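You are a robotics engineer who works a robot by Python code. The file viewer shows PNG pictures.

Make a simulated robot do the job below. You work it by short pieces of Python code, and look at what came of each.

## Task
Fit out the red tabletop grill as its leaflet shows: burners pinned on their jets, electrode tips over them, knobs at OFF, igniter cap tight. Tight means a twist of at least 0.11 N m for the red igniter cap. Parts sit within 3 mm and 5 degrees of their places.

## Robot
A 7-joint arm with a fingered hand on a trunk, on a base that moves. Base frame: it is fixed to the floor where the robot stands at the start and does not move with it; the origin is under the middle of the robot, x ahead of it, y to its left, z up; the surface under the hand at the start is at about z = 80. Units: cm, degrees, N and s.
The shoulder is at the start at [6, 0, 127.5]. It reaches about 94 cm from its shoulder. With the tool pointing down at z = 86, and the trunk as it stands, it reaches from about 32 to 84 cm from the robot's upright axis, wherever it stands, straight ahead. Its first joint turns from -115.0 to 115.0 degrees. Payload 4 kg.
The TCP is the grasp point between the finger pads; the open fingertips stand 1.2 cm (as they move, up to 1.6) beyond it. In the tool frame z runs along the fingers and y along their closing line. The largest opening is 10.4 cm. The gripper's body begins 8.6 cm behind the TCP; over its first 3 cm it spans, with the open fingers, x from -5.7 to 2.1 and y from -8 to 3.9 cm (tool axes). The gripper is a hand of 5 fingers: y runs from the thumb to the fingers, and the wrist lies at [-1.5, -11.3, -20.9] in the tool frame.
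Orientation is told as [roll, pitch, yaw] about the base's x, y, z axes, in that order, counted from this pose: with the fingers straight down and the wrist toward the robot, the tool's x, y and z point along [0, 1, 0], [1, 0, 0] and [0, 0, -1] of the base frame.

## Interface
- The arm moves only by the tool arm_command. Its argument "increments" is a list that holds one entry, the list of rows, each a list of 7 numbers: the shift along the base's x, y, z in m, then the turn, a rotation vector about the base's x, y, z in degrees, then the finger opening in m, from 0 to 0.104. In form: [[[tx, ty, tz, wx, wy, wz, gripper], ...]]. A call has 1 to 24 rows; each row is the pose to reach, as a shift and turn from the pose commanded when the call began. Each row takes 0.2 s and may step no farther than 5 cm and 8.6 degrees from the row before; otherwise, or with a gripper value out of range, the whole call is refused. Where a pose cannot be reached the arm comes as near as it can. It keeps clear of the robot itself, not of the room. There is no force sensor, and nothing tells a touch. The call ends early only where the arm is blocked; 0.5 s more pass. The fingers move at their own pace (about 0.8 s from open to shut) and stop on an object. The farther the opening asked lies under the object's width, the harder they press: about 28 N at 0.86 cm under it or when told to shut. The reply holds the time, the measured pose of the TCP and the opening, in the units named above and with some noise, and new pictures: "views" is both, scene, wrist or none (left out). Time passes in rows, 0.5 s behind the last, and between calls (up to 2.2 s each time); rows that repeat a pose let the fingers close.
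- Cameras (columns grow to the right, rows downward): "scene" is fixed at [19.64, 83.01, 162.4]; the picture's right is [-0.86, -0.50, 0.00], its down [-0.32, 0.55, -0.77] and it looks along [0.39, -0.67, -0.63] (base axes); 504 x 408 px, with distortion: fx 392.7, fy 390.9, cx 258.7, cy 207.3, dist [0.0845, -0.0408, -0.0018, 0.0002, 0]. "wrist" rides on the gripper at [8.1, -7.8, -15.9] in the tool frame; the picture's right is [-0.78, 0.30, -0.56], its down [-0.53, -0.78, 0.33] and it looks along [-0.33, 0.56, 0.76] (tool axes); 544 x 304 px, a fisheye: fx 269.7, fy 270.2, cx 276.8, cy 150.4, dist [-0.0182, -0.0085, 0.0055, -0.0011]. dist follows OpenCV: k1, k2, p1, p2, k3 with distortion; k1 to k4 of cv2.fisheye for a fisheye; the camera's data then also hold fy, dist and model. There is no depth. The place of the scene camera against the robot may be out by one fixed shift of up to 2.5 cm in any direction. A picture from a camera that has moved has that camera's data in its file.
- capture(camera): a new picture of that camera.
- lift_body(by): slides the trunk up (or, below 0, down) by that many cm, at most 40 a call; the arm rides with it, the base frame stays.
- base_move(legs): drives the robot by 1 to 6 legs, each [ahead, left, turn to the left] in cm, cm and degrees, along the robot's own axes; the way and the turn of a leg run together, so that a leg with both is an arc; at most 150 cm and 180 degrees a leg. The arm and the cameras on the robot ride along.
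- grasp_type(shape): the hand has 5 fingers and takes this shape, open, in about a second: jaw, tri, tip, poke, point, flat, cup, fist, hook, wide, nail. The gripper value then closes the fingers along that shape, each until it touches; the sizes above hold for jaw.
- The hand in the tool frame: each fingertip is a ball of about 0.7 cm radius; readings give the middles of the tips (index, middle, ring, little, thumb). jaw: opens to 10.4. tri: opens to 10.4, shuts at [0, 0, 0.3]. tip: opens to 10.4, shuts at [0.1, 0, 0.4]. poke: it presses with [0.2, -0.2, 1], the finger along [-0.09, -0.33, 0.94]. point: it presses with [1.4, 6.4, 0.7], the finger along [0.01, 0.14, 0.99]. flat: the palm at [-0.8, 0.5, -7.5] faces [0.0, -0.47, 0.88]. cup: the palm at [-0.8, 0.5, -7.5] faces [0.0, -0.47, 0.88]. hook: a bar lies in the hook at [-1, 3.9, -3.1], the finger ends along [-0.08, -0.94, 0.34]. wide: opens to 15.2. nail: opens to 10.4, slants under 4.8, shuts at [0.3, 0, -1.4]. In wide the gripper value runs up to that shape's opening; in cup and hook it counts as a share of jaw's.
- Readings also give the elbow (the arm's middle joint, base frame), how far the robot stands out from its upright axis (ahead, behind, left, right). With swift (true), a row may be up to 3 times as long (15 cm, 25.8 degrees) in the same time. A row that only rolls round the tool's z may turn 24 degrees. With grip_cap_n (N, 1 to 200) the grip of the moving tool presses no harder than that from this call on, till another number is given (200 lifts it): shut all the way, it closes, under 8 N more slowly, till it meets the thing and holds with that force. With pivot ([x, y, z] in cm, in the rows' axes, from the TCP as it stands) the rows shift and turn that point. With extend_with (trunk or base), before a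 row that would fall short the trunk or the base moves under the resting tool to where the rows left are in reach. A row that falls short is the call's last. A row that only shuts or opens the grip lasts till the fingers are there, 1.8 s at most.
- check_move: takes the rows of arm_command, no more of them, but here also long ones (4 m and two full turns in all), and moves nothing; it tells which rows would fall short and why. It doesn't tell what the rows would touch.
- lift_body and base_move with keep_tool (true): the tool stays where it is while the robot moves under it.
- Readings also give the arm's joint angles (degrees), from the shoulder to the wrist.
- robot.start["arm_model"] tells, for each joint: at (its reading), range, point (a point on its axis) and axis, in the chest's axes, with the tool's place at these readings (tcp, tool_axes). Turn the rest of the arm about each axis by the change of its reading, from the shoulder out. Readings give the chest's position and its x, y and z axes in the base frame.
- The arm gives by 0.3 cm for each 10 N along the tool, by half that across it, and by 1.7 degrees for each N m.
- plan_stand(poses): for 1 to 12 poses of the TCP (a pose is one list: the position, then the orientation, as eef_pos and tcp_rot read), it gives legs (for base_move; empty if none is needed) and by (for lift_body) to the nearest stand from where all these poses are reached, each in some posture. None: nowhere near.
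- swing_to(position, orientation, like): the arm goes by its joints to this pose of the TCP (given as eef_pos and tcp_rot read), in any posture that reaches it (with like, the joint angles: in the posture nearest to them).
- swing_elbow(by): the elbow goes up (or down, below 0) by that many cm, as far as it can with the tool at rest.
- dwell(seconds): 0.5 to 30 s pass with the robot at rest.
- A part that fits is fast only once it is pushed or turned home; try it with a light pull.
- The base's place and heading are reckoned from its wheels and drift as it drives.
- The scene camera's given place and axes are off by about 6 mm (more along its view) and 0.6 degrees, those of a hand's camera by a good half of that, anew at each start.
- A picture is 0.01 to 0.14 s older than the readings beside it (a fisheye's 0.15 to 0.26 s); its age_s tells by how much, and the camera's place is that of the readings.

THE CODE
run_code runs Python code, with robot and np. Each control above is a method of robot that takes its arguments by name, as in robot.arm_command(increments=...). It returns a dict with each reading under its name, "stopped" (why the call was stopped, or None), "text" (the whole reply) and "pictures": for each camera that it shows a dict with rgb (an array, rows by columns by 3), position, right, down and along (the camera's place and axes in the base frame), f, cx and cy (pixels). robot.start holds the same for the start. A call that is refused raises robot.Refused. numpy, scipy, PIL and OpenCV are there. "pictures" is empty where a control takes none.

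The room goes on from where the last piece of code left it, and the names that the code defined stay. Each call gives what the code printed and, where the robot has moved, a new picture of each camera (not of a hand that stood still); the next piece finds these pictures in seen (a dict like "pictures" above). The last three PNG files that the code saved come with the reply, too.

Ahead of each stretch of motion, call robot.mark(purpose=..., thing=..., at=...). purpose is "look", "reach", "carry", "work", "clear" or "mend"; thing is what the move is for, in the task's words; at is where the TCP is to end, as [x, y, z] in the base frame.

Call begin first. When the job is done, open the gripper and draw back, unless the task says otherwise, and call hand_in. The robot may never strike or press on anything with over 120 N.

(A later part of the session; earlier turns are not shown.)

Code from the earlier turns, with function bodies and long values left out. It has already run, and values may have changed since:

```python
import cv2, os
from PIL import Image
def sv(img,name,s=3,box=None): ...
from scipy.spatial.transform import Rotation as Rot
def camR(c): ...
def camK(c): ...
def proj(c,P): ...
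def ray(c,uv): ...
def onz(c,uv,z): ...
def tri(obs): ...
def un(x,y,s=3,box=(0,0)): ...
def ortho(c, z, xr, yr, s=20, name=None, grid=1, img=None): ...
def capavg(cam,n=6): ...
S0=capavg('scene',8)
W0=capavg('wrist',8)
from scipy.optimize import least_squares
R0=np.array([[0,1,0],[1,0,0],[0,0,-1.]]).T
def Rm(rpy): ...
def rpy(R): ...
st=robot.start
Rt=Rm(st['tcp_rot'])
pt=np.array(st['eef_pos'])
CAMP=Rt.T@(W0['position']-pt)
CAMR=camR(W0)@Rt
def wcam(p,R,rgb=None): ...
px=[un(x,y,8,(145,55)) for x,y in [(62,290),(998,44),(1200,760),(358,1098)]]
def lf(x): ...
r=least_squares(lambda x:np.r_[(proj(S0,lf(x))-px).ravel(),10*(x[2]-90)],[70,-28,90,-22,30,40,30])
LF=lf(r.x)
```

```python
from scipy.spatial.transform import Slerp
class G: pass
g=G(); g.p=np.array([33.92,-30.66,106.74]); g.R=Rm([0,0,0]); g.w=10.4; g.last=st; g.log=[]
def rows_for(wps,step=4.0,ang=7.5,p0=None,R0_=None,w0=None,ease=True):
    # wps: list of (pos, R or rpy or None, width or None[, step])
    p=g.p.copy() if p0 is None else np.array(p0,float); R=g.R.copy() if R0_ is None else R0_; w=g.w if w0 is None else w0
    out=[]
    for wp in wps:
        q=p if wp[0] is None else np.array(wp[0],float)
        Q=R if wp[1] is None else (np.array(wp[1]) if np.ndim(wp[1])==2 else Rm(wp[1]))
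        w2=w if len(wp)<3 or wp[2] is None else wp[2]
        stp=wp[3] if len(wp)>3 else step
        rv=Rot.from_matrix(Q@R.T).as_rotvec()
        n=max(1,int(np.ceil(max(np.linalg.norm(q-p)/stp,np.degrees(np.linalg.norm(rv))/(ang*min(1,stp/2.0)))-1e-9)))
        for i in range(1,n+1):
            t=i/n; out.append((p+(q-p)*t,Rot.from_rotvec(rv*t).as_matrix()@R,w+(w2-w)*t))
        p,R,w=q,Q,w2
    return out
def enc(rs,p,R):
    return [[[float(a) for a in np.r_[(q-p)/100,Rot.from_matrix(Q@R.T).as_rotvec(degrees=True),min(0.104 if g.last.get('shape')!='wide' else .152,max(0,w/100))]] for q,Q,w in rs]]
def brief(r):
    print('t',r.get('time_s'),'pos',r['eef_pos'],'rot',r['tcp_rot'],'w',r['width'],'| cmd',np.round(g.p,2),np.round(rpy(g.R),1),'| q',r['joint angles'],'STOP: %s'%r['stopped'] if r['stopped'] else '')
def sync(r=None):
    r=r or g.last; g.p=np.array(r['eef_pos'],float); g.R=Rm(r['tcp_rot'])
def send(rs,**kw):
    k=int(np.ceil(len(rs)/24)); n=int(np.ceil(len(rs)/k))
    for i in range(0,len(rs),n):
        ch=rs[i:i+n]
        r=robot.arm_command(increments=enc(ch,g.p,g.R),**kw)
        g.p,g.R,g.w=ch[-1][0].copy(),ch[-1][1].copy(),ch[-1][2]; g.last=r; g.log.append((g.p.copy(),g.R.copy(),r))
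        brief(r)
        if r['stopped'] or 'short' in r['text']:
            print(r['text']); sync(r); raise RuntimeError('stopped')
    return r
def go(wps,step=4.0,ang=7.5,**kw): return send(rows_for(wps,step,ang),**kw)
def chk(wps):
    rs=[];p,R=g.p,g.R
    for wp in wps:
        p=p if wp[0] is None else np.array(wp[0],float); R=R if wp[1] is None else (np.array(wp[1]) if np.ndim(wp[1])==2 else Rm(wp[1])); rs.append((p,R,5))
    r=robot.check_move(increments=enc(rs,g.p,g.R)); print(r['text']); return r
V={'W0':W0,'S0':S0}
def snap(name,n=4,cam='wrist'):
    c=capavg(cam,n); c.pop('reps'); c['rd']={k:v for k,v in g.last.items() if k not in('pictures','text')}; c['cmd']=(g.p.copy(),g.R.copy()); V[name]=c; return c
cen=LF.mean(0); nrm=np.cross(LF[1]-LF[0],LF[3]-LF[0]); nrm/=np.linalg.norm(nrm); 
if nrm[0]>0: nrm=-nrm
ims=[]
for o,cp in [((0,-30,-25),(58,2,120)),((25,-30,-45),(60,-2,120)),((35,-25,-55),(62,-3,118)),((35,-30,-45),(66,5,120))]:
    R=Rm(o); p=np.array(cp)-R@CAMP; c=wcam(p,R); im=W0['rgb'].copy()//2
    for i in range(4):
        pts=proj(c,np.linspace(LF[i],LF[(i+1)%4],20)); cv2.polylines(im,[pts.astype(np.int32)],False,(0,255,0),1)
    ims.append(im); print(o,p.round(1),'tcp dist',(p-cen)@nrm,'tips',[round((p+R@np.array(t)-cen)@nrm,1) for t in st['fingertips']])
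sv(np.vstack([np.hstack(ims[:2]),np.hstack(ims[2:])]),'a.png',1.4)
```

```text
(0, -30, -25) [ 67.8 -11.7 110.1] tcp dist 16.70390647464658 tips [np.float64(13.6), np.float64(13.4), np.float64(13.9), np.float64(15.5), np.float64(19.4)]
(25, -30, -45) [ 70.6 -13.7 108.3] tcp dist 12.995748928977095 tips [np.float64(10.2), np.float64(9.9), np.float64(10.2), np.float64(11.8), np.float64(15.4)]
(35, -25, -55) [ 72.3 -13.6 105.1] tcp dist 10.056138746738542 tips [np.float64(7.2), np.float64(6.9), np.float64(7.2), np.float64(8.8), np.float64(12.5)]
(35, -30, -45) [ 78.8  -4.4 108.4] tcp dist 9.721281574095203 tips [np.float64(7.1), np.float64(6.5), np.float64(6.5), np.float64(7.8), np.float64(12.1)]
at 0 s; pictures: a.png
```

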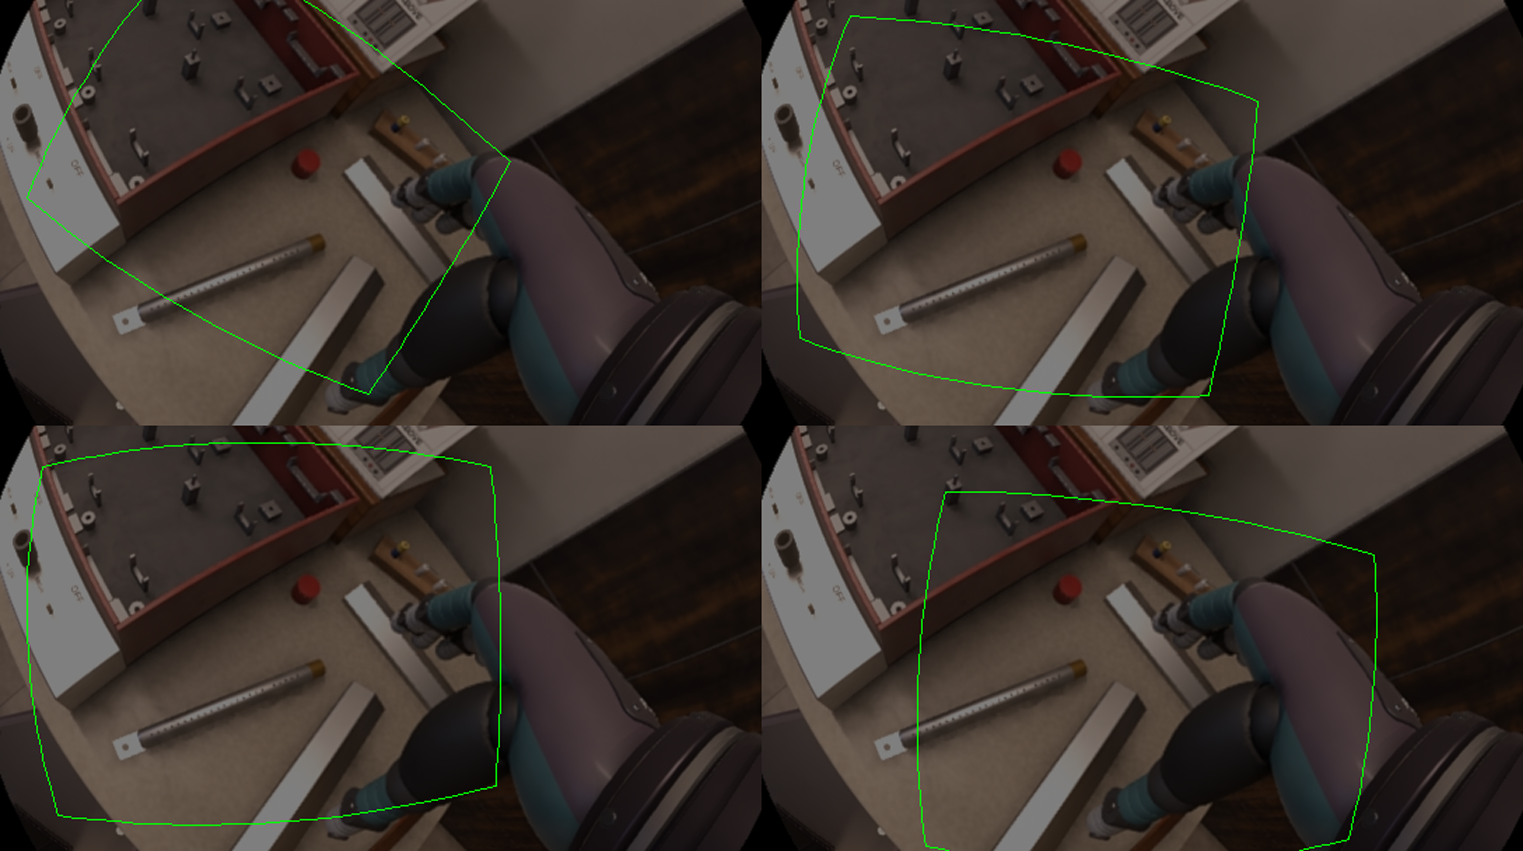

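```python
AM=st['arm_model']; AX=np.array(AM['axis']); AX/=np.linalg.norm(AX,axis=1)[:,None]; PT=np.array(AM['point']); Q0=np.array(AM['at']); QR=np.array(AM['range'])
def fk(q,chest=None,cR=None,full=False):
    R=np.eye(3); t=np.zeros(3); pts=[]
    for i in range(7):
        pts.append(R@PT[i]+t)
        Ri=Rot.from_rotvec(AX[i]*np.radians(q[i]-Q0[i])).as_matrix()
        t=t+R@(PT[i]-Ri@PT[i]); R=R@Ri
    chest=np.array(g.last['chest position']) if chest is None else np.array(chest); cR=np.array(g.last['chest axes']).T if cR is None else cR
    p=chest+cR@(R@np.array(AM['tcp'])+t); Q=cR@R@np.array(AM['tool_axes']).T
    if full: return p,Q,[chest+cR@a for a in pts]
    return p,Q
def ik(p,R,q0,chest=None,cR=None,m=3,wq=0.003):
    q0=np.array(q0,float)
    def f(q):
        a,A=fk(q,chest,cR); return np.r_[a-p,Rot.from_matrix(A@R.T).as_rotvec()*30,wq*(q-q0)]
    r=least_squares(f,np.clip(q0,QR[:,0]+m+.01,QR[:,1]-m-.01),bounds=(QR[:,0]+m,QR[:,1]-m))
    return r.x,np.linalg.norm(r.fun[:6])
wps=[((50,-8,106),(8,-5,-15),None),((70,-14.5,108.3),(25,-30,-46),None)]
chk(wps)
robot.mark(purpose='look',thing='leaflet and grill',at=[70,-14.5,108.3])
go(wps[:1]); snap('W1')
print(g.last['text'])
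go(wps[1:]); snap('W2',8)
sv(V['W1']['rgb'],'a.png',3); sv(V['W2']['rgb'],'b.png',4,(0,0,390,304))
```

```text
every row is in reach
fingertips at the last pose, as now bent (base frame): [[74.0, -17.6, 111.1], [73.3, -19.0, 110.5], [72.2, -20.4, 110.2], [70.1, -21.3, 111.0], [66.6, -10.8, 105.1]]
t 2.1 pos [50.34, -7.81, 106.06] rot [8.1, -5.0, -15.0] w 10.36 | cmd [ 50.  -8. 106.] [  8.  -5. -15.] | q [75.0, 67.9, 73.5, 126.2, -128.5, 45.5, 92.3] 
time_s: 2.1
eef_pos: [50.34, -7.81, 106.06]
tcp_rot: [8.1, -5.0, -15.0]
width: 10.36
shape: jaw
fingertips: [[0.64, 5.75, 0.23], [-1.14, 5.92, 0.38], [-2.78, 5.84, -0.05], [-4.22, 5.7, -1.84], [-0.02, -5.87, 0.26]]
joint angles: [75.0, 67.9, 73.5, 126.2, -128.5, 45.5, 92.3]
elbow: [14.39, -31.36, 140.67]
joints allow a turn about the tool's z of: [110.0, -340.0]
trunk travel left (down, up): [-85.5, 13.5]
robot x, y, heading: [-0.19, 0.06, 0.3]
stands out: [57.3, 27.6, 27.6, 39.8]
chest position: [0.17, -0.04, 127.51]
chest axes: [[1.0, 0.0, -0.0008], [0.0, 1.0, 0.0006], [0.0008, -0.0006, 1.0]]
t 3.9 pos [70.14, -14.55, 108.37] rot [24.9, -29.8, -45.9] w 10.36 | cmd [ 70.  -14.5 108.3] [ 25. -30. -46.] | q [53.3, 75.3, 60.8, 99.7, -163.5, 58.8, 137.5]
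at 4 s; pictures: scene, wrist, a.png, b.png
```

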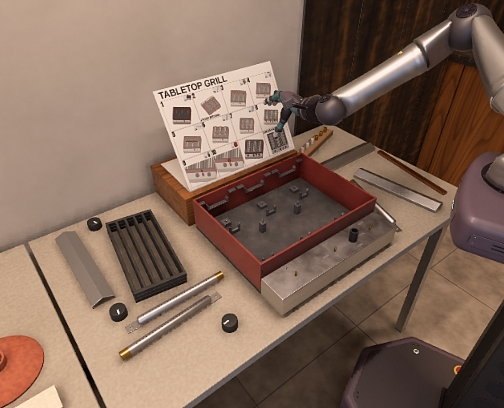

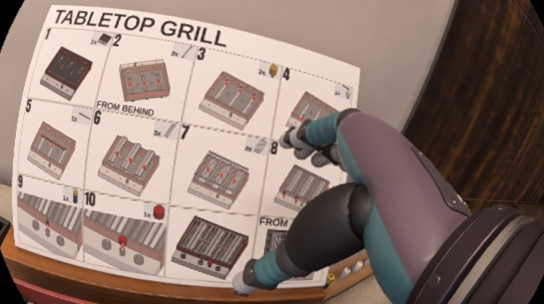

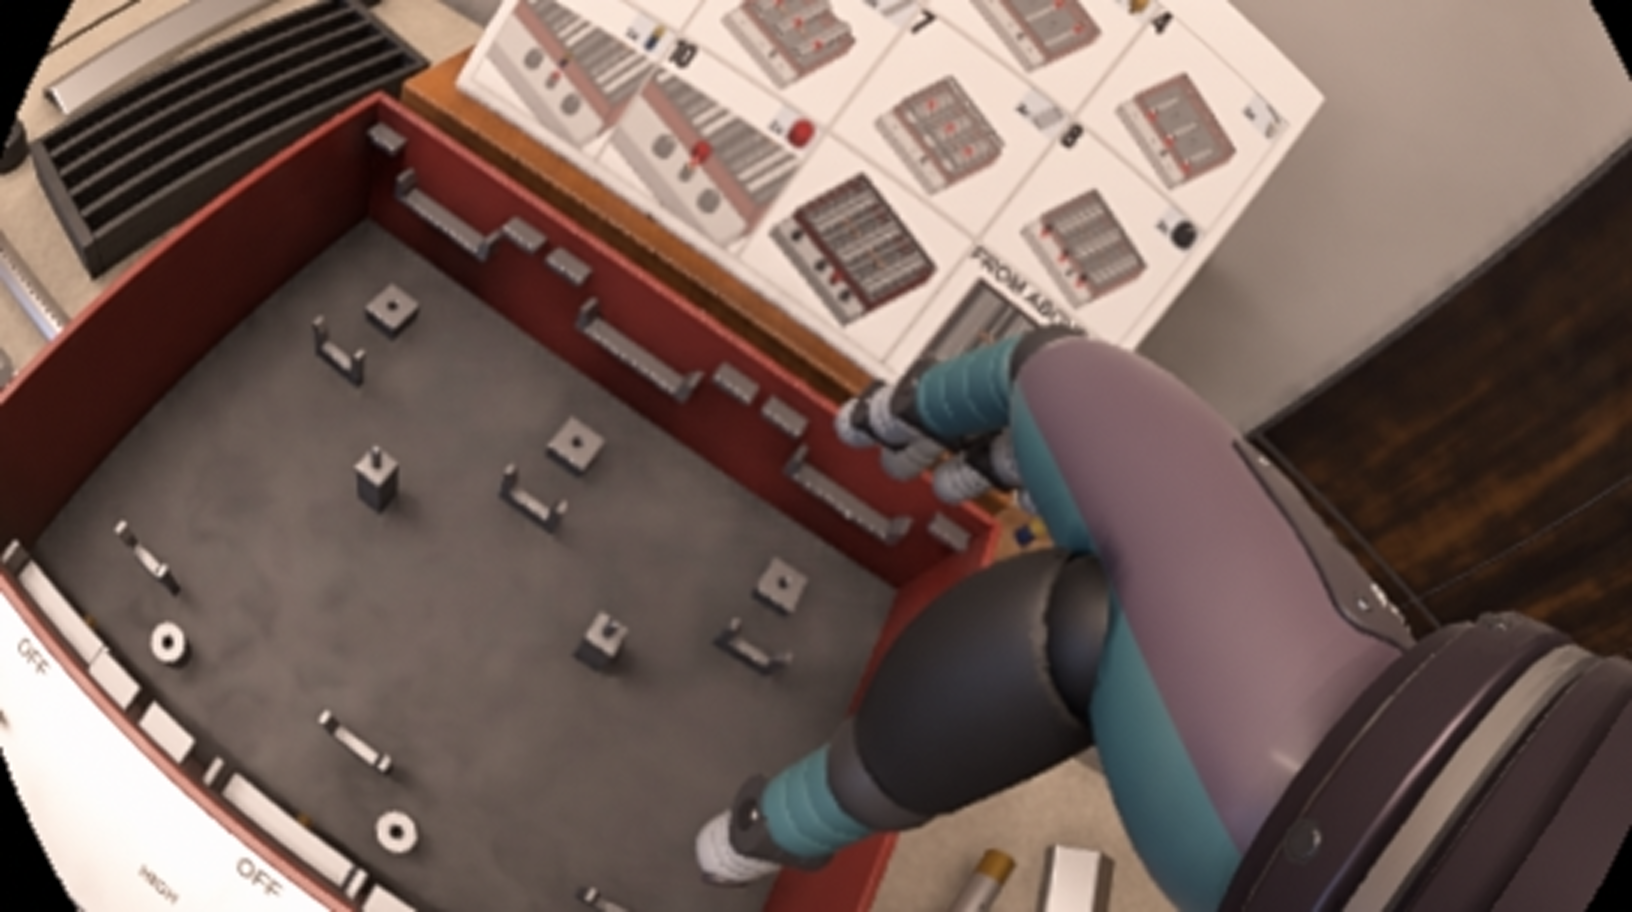

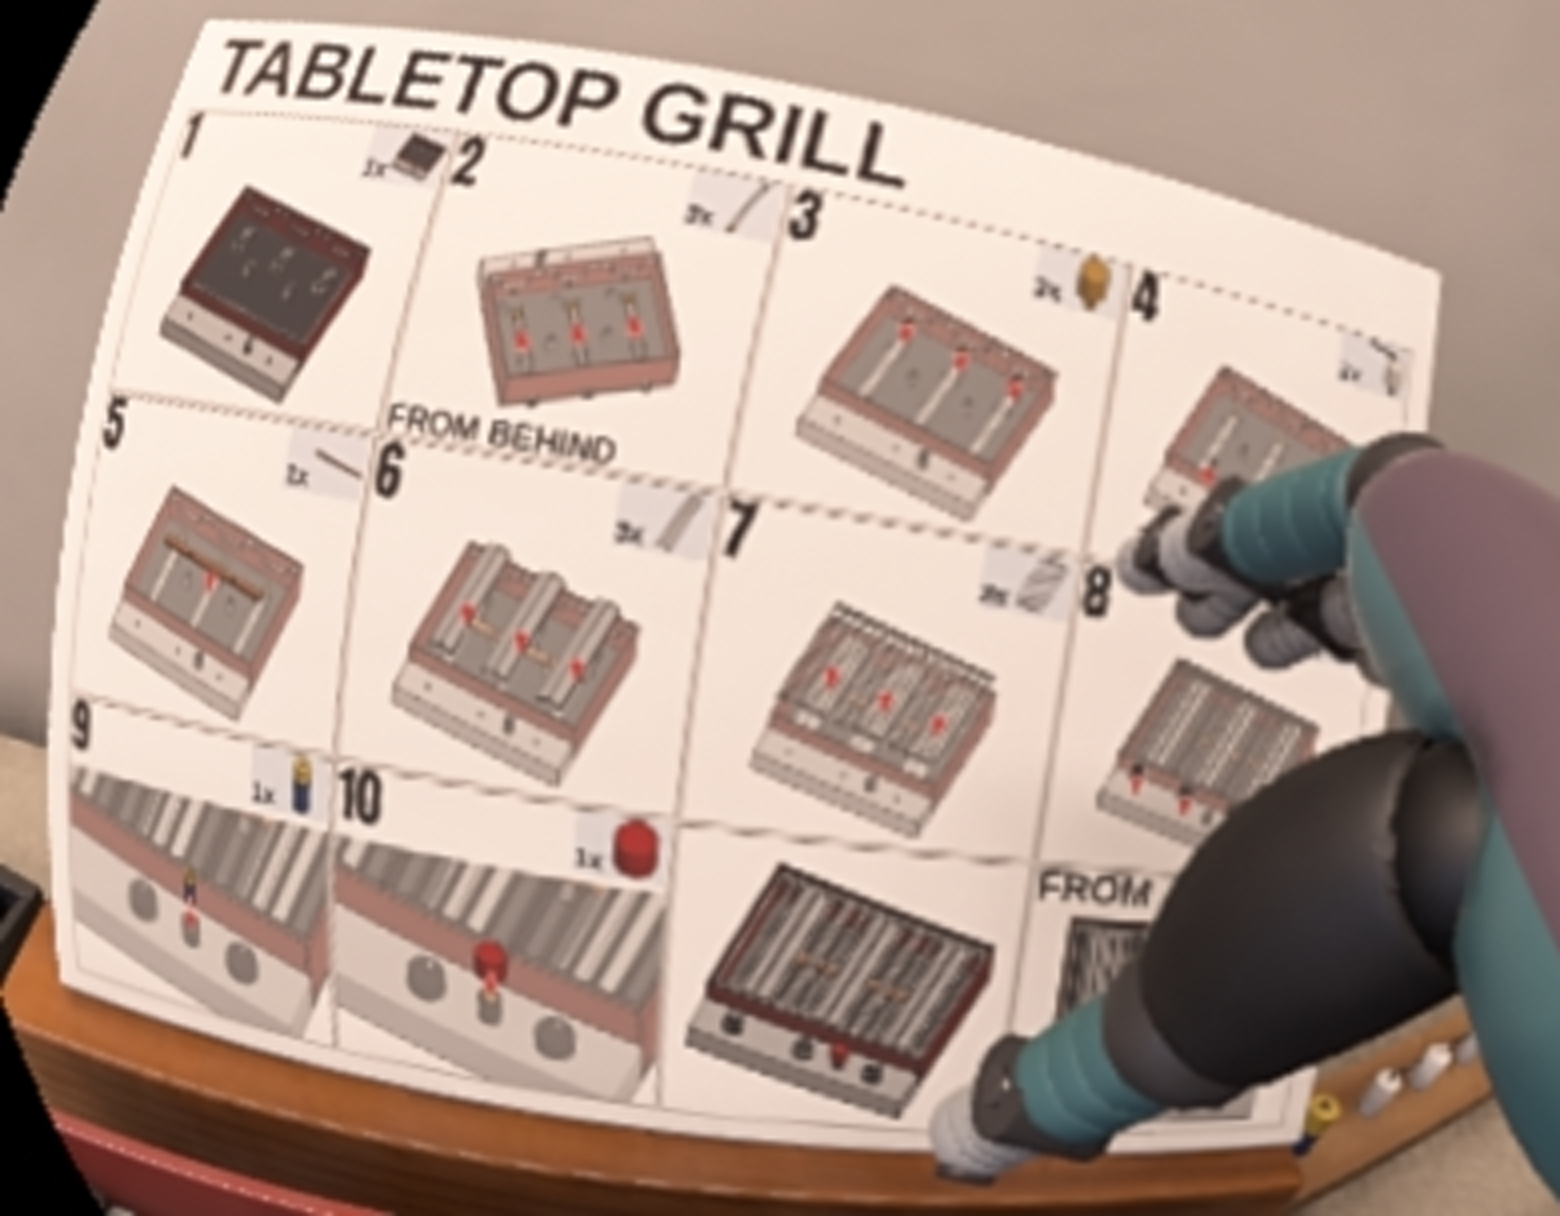

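```python
V['W0']['cmd']=(np.array([33.92,-30.66,106.74]),Rm([0,0,0])); V['W0']['rd']=st
for k in ['W0','W1','W2']:
    c=V[k]; p,R=c['cmd']
    print(k,R.T@(c['position']-p), Rot.from_matrix((camR(c)@R).T@CAMR).as_rotvec(degrees=True), 'from reading',Rm(c['rd']['tcp_rot']).T@(c['position']-c['rd']['eef_pos']), 'fk',fk(c['rd']['joint angles'],[0,0,127.52],np.eye(3))[0]-p)
def plane_view(c,o,ex,ey,xr,yr,s):
    xs=np.arange(xr[0],xr[1],1/s); ys=np.arange(yr[0],yr[1],1/s); X,Y=np.meshgrid(xs,ys)
    uv=proj(c,o+X[...,None]*ex+Y[...,None]*ey).astype(np.float32)
    return cv2.remap(c['rgb'],uv[...,0],uv[...,1],cv2.INTER_LANCZOS4)
ex=(LF[1]-LF[0]); ex/=np.linalg.norm(ex); ey=(LF[3]-LF[0]); ey/=np.linalg.norm(ey)
Image.fromarray(plane_view(V['W2'],LF[0],ex,ey,(-1,43),(-1,32),36)).save('a.png')
Image.fromarray(plane_view(V['W1'],LF[0],ex,ey,(20,43),(2,24),50)).save('b.png')
Image.fromarray(plane_view(V['W0'],LF[0],ex,ey,(28,44),(19,33),60)).save('c.png')
```

```text
W0 [  8.27  -7.76 -15.91] [0. 0. 0.] from reading [  8.29  -7.79 -15.97] fk [0.01665447 0.03839408 0.0755694 ]
W1 [  8.46013184  -7.60913259 -15.97591533] [-0.03864886 -0.0921292   0.01194975] from reading [  8.21419386  -7.89253851 -15.96430253] fk [0.13686581 0.19929617 0.09239811]
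W2 [  8.22452234  -7.66756336 -15.90502136] [ 0.24393006 -0.13345851 -0.07577898] from reading [  8.15252878  -7.87932814 -15.91562322] fk [-0.0032766   0.04605175  0.13429764]
at 4 s; pictures: a.png, b.png, c.png
```

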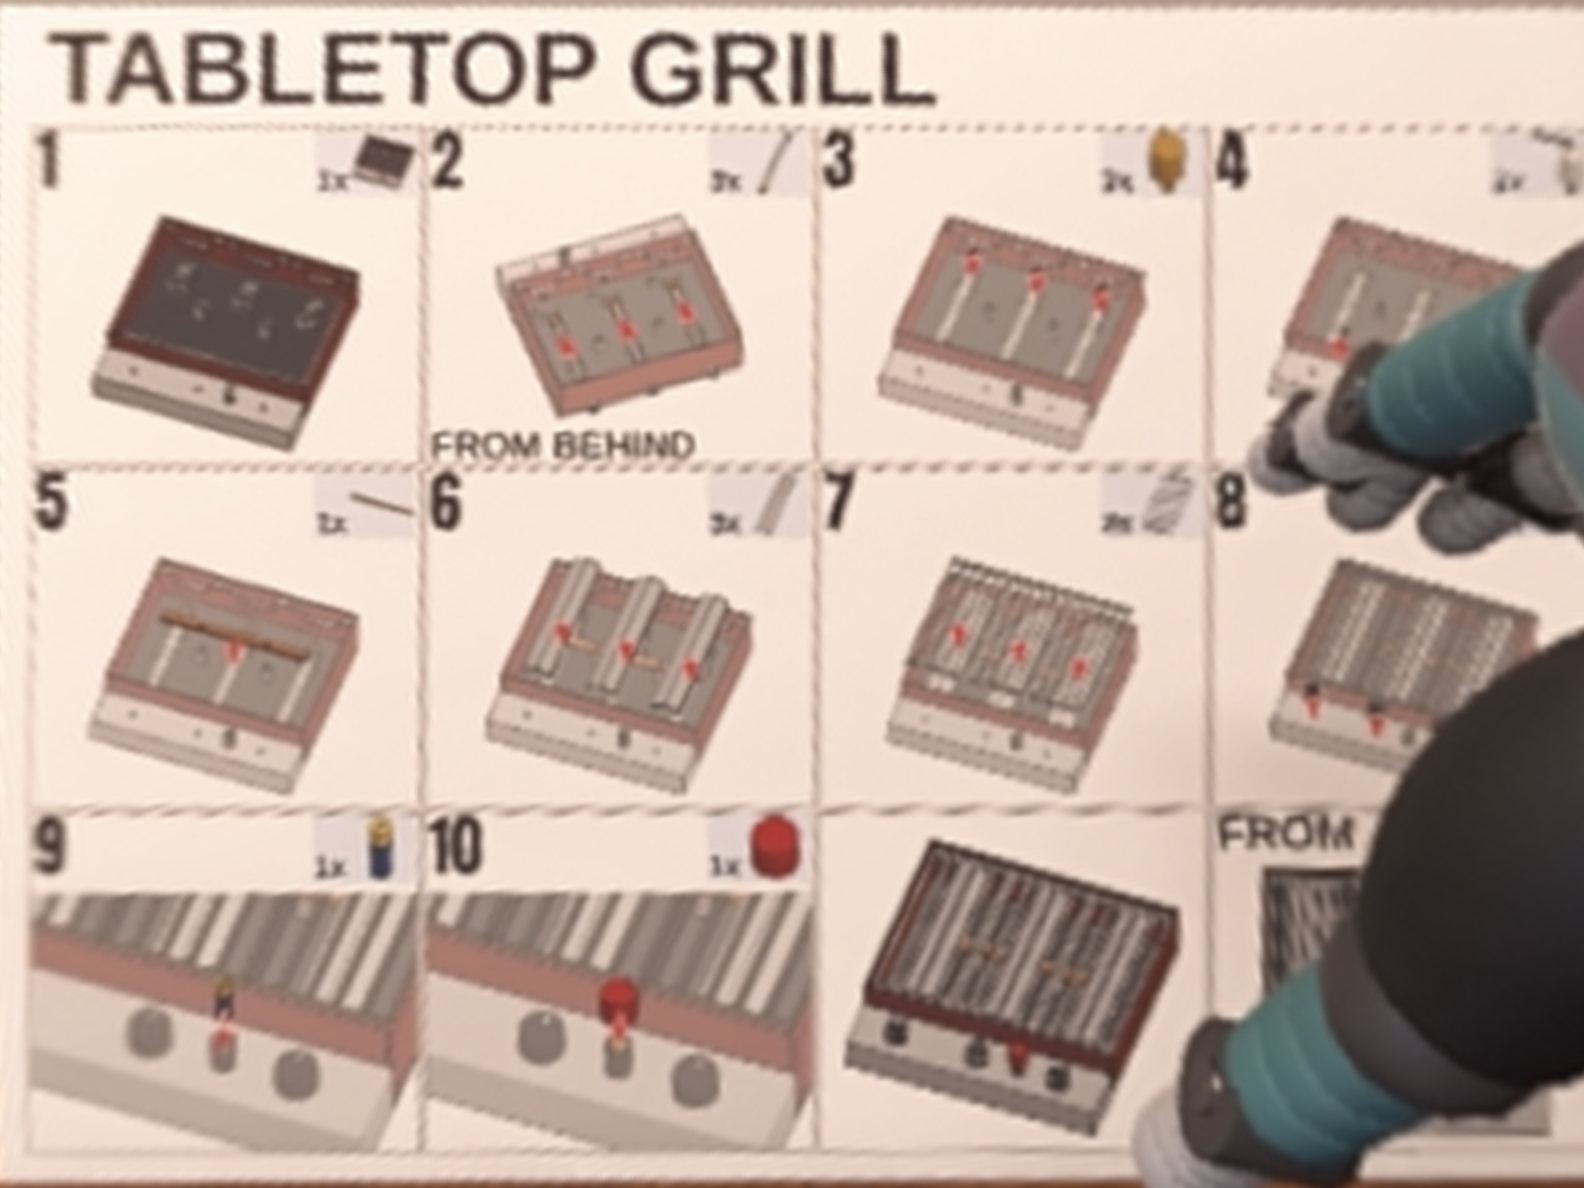

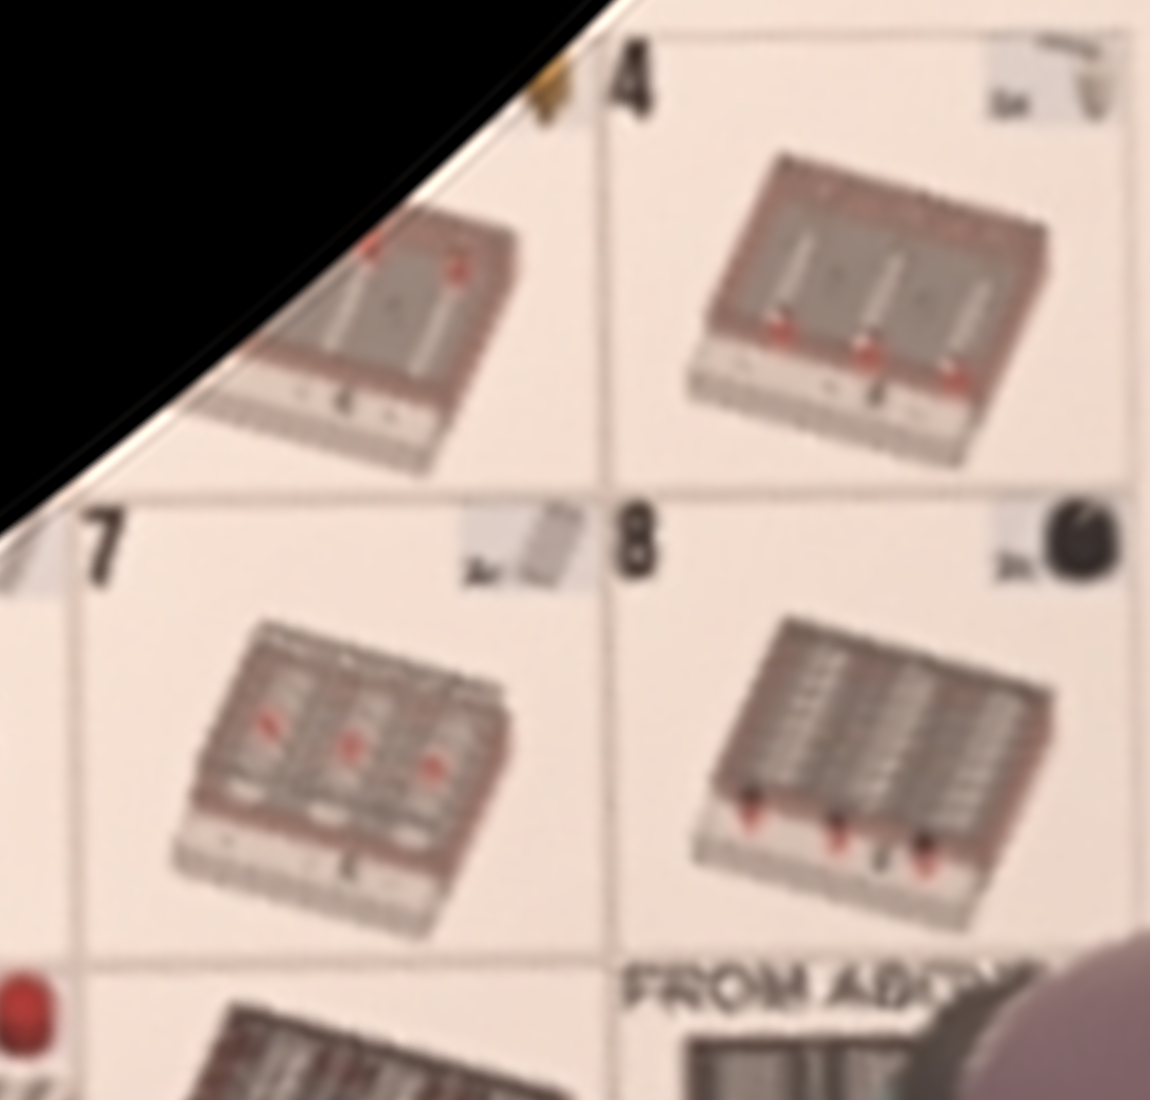

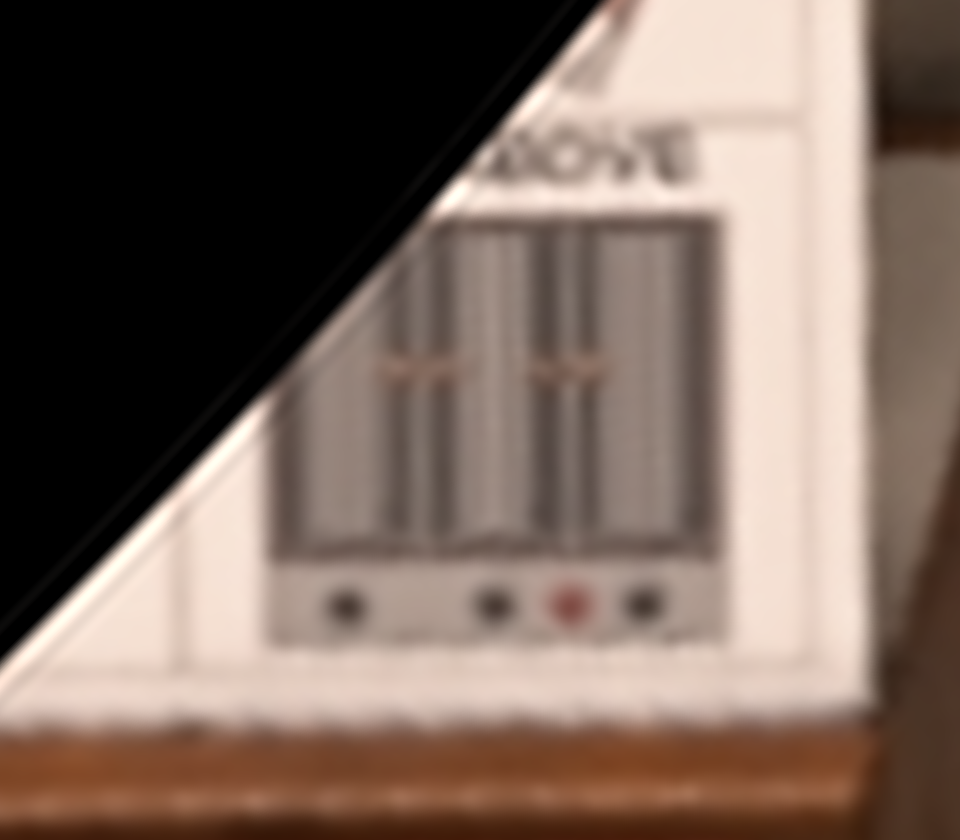

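```python
def zoom(c,box,s,name=None,marks=None,gam=1.0,tick=10):
    img=c['rgb'] if isinstance(c,dict) else c
    x0,y0,x1,y1=[int(a) for a in box]
    M=np.array([[s,0,-x0*s],[0,s,-y0*s]],float)   # pixel (x0,y0) centre -> (0,0): pixel = x0 + X/s
    im=cv2.warpAffine(img,M,(int((x1-x0)*s),int((y1-y0)*s)),flags=cv2.INTER_CUBIC)
    if gam!=1: im=(255*(im/255.)**gam).astype(np.uint8)
    im=np.ascontiguousarray(im)
    if tick:
        for x in range(-(-x0//tick)*tick,x1,tick): cv2.line(im,(int((x-x0)*s),0),(int((x-x0)*s),6),(0,255,0),1); cv2.putText(im,str(x),(int((x-x0)*s)-10,17),0,0.38,(0,255,0),1)
        for y in range(-(-y0//tick)*tick,y1,tick): cv2.line(im,(0,int((y-y0)*s)),(6,int((y-y0)*s)),(0,255,0),1); cv2.putText(im,str(y),(8,int((y-y0)*s)+4),0,0.38,(0,255,0),1)
    if marks:
        for m in marks:
            col=(0,255,255)
            if isinstance(m,tuple) and len(m)==2 and isinstance(m[1],tuple) and len(m[1])==3: m,col=m
            m=np.asarray(m,float)
            q=np.round(((m-[x0,y0])*s)*16).astype(np.int32)
            if m.ndim==1: cv2.circle(im,tuple(int(a) for a in q),32,col,-1,cv2.LINE_AA,4)
            else: cv2.polylines(im,[q],False,col,1,cv2.LINE_AA,4)
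    if name: Image.fromarray(im).save(name)
    return im
zoom(V['W1'],(0,150,190,304),8,'a.png',gam=.8)
zoom(V['W1'],(90,20,340,230),6,'b.png',gam=.7)
zoom(V['W0'],(0,0,270,170),6,'c.png',gam=.8)
```

```text
at 4 s; pictures: a.png, b.png, c.png
```

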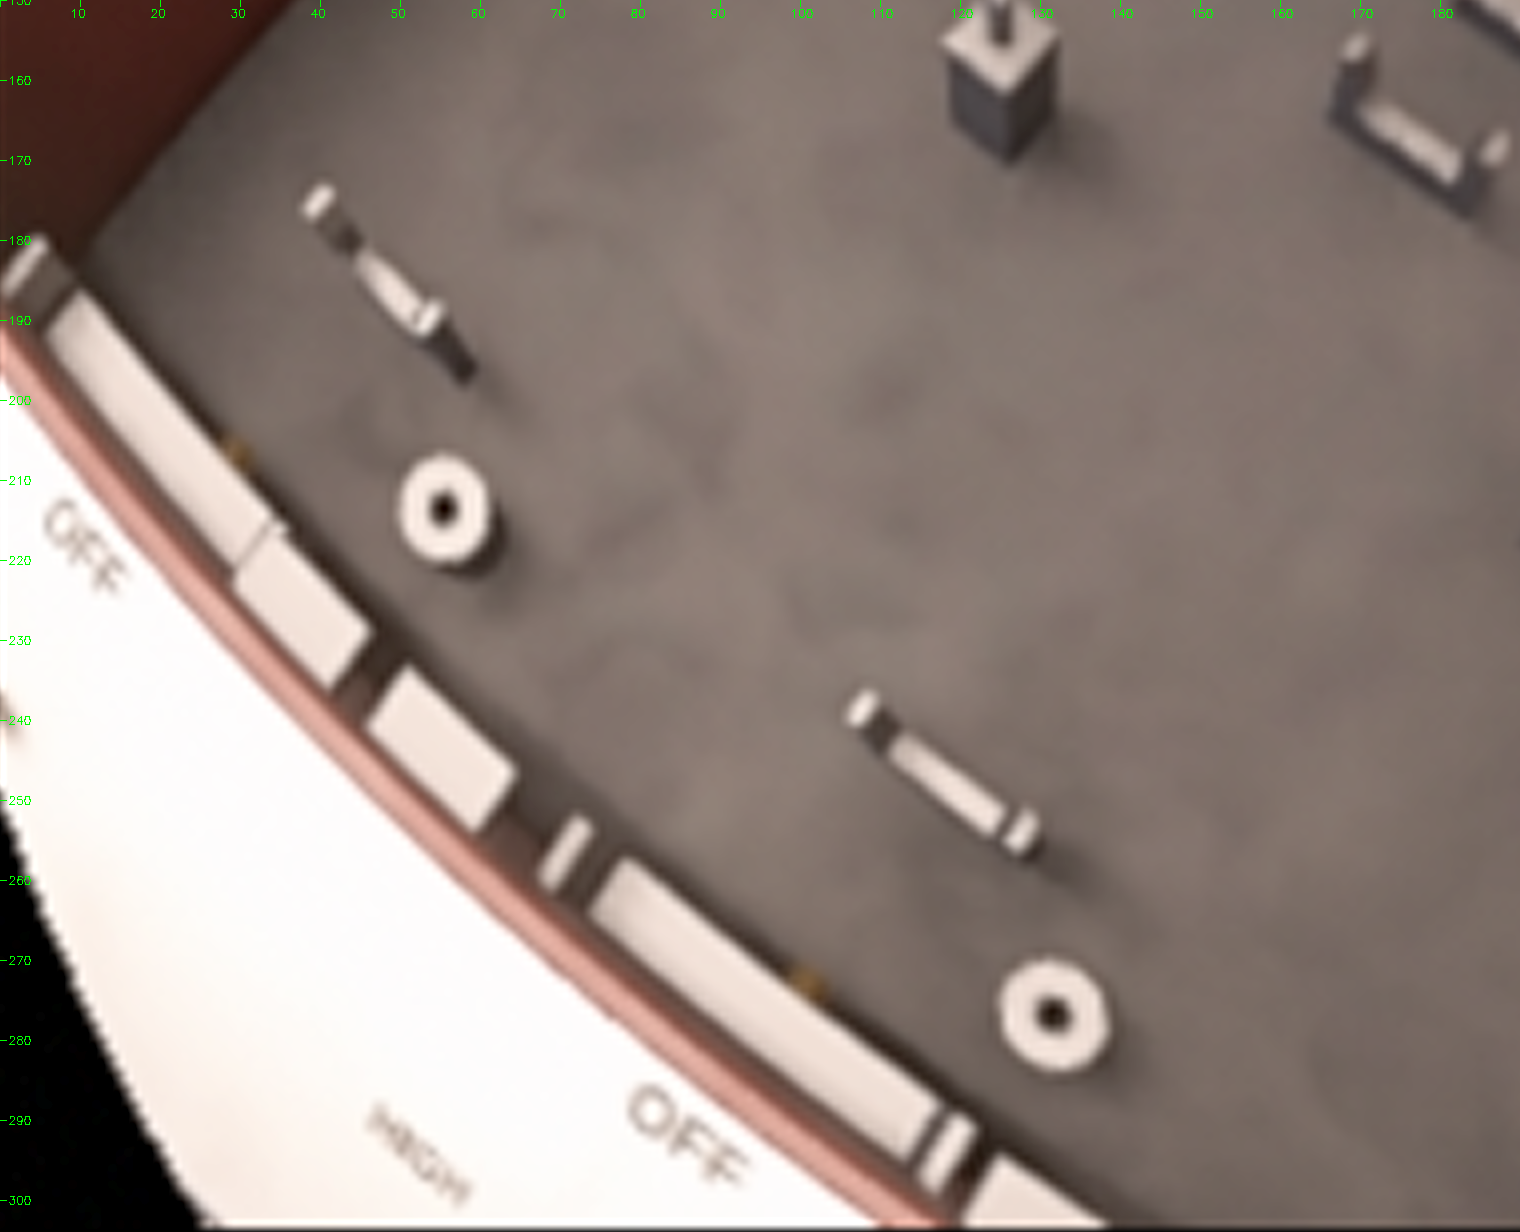

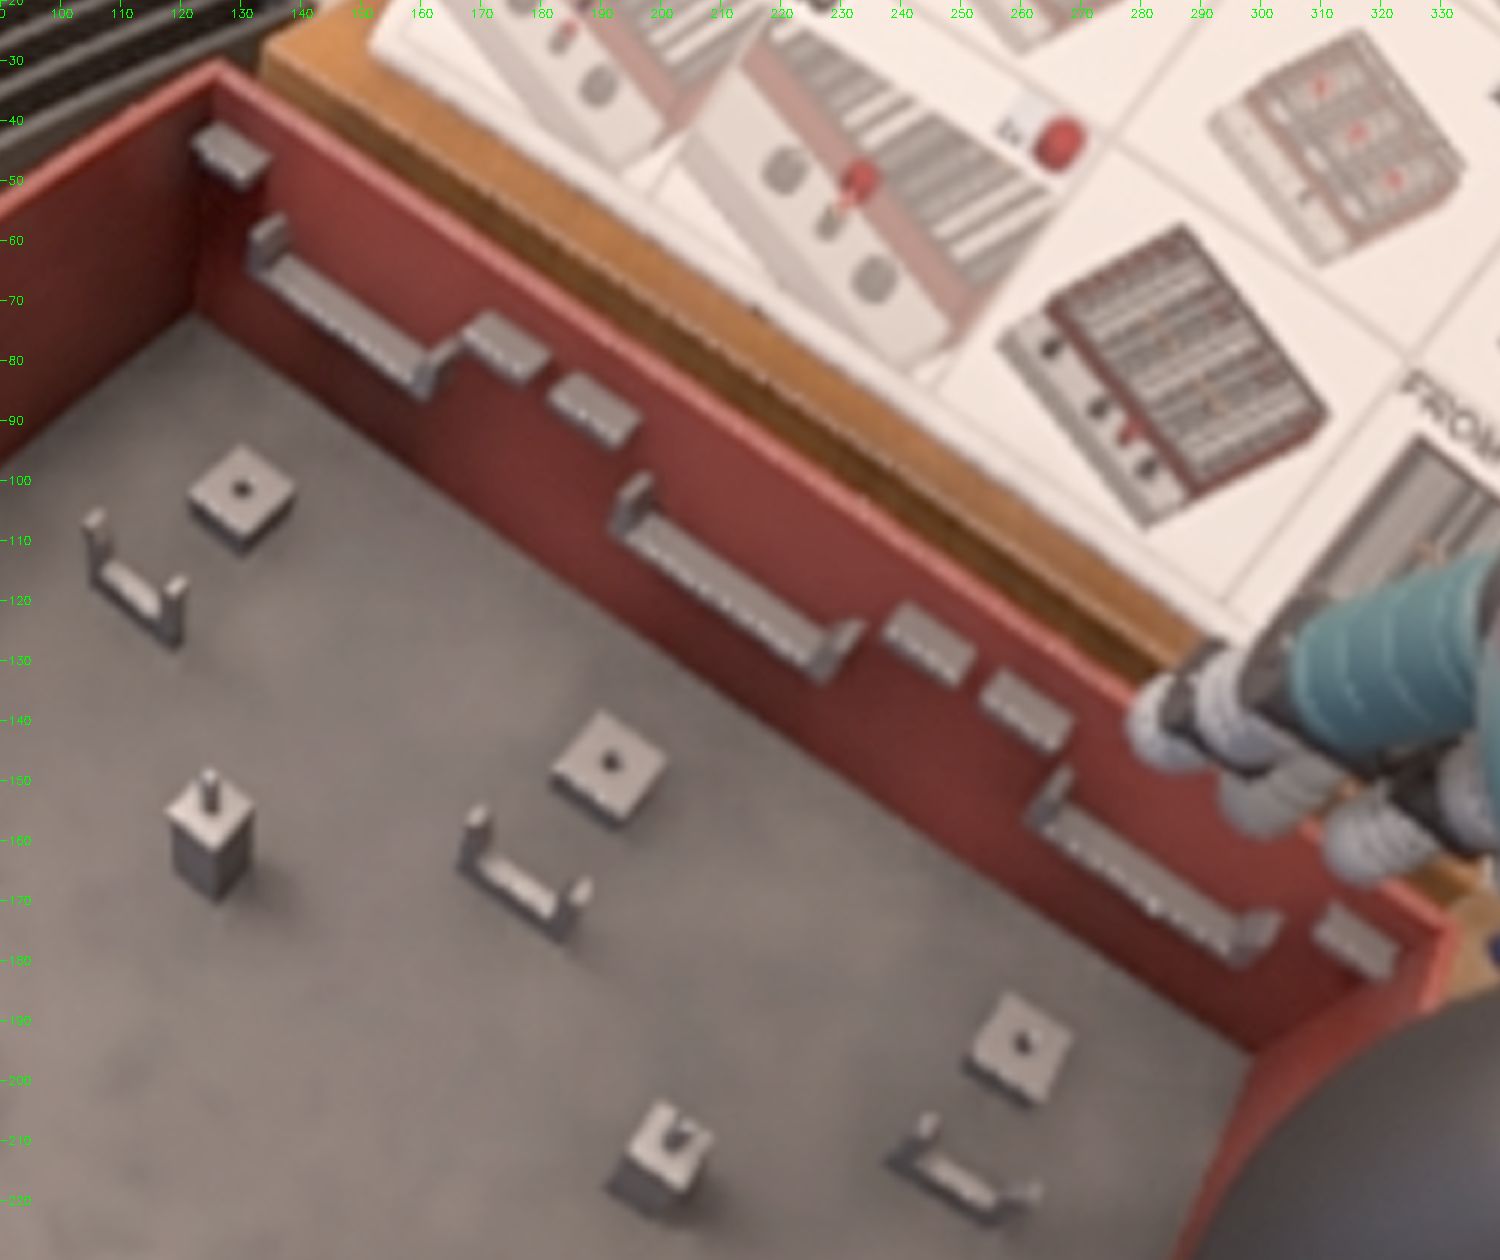

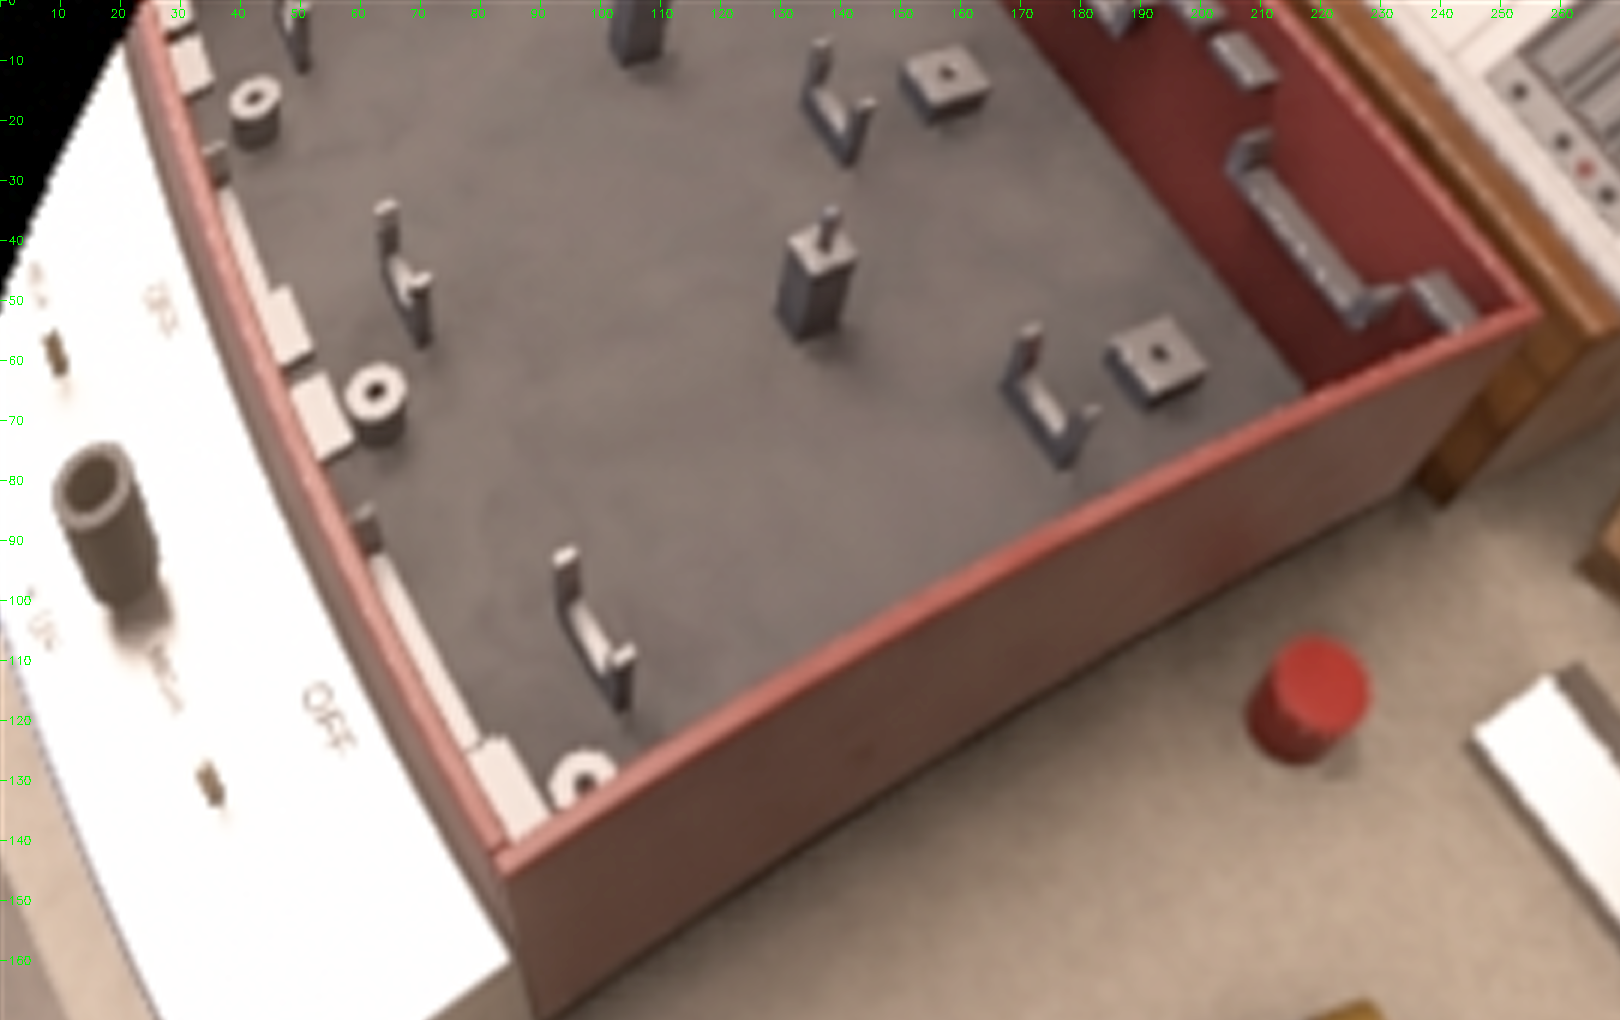

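```python
zoom(S0,(185,145,405,320),7,'a.png',gam=.7)
zoom(V['W0'],(60,60,340,304),5,'b.png',gam=1)
zoom(V['W1'],(0,0,150,150),8,'c.png',gam=.7)
```

```text
at 4 s; pictures: a.png, b.png, c.png
```

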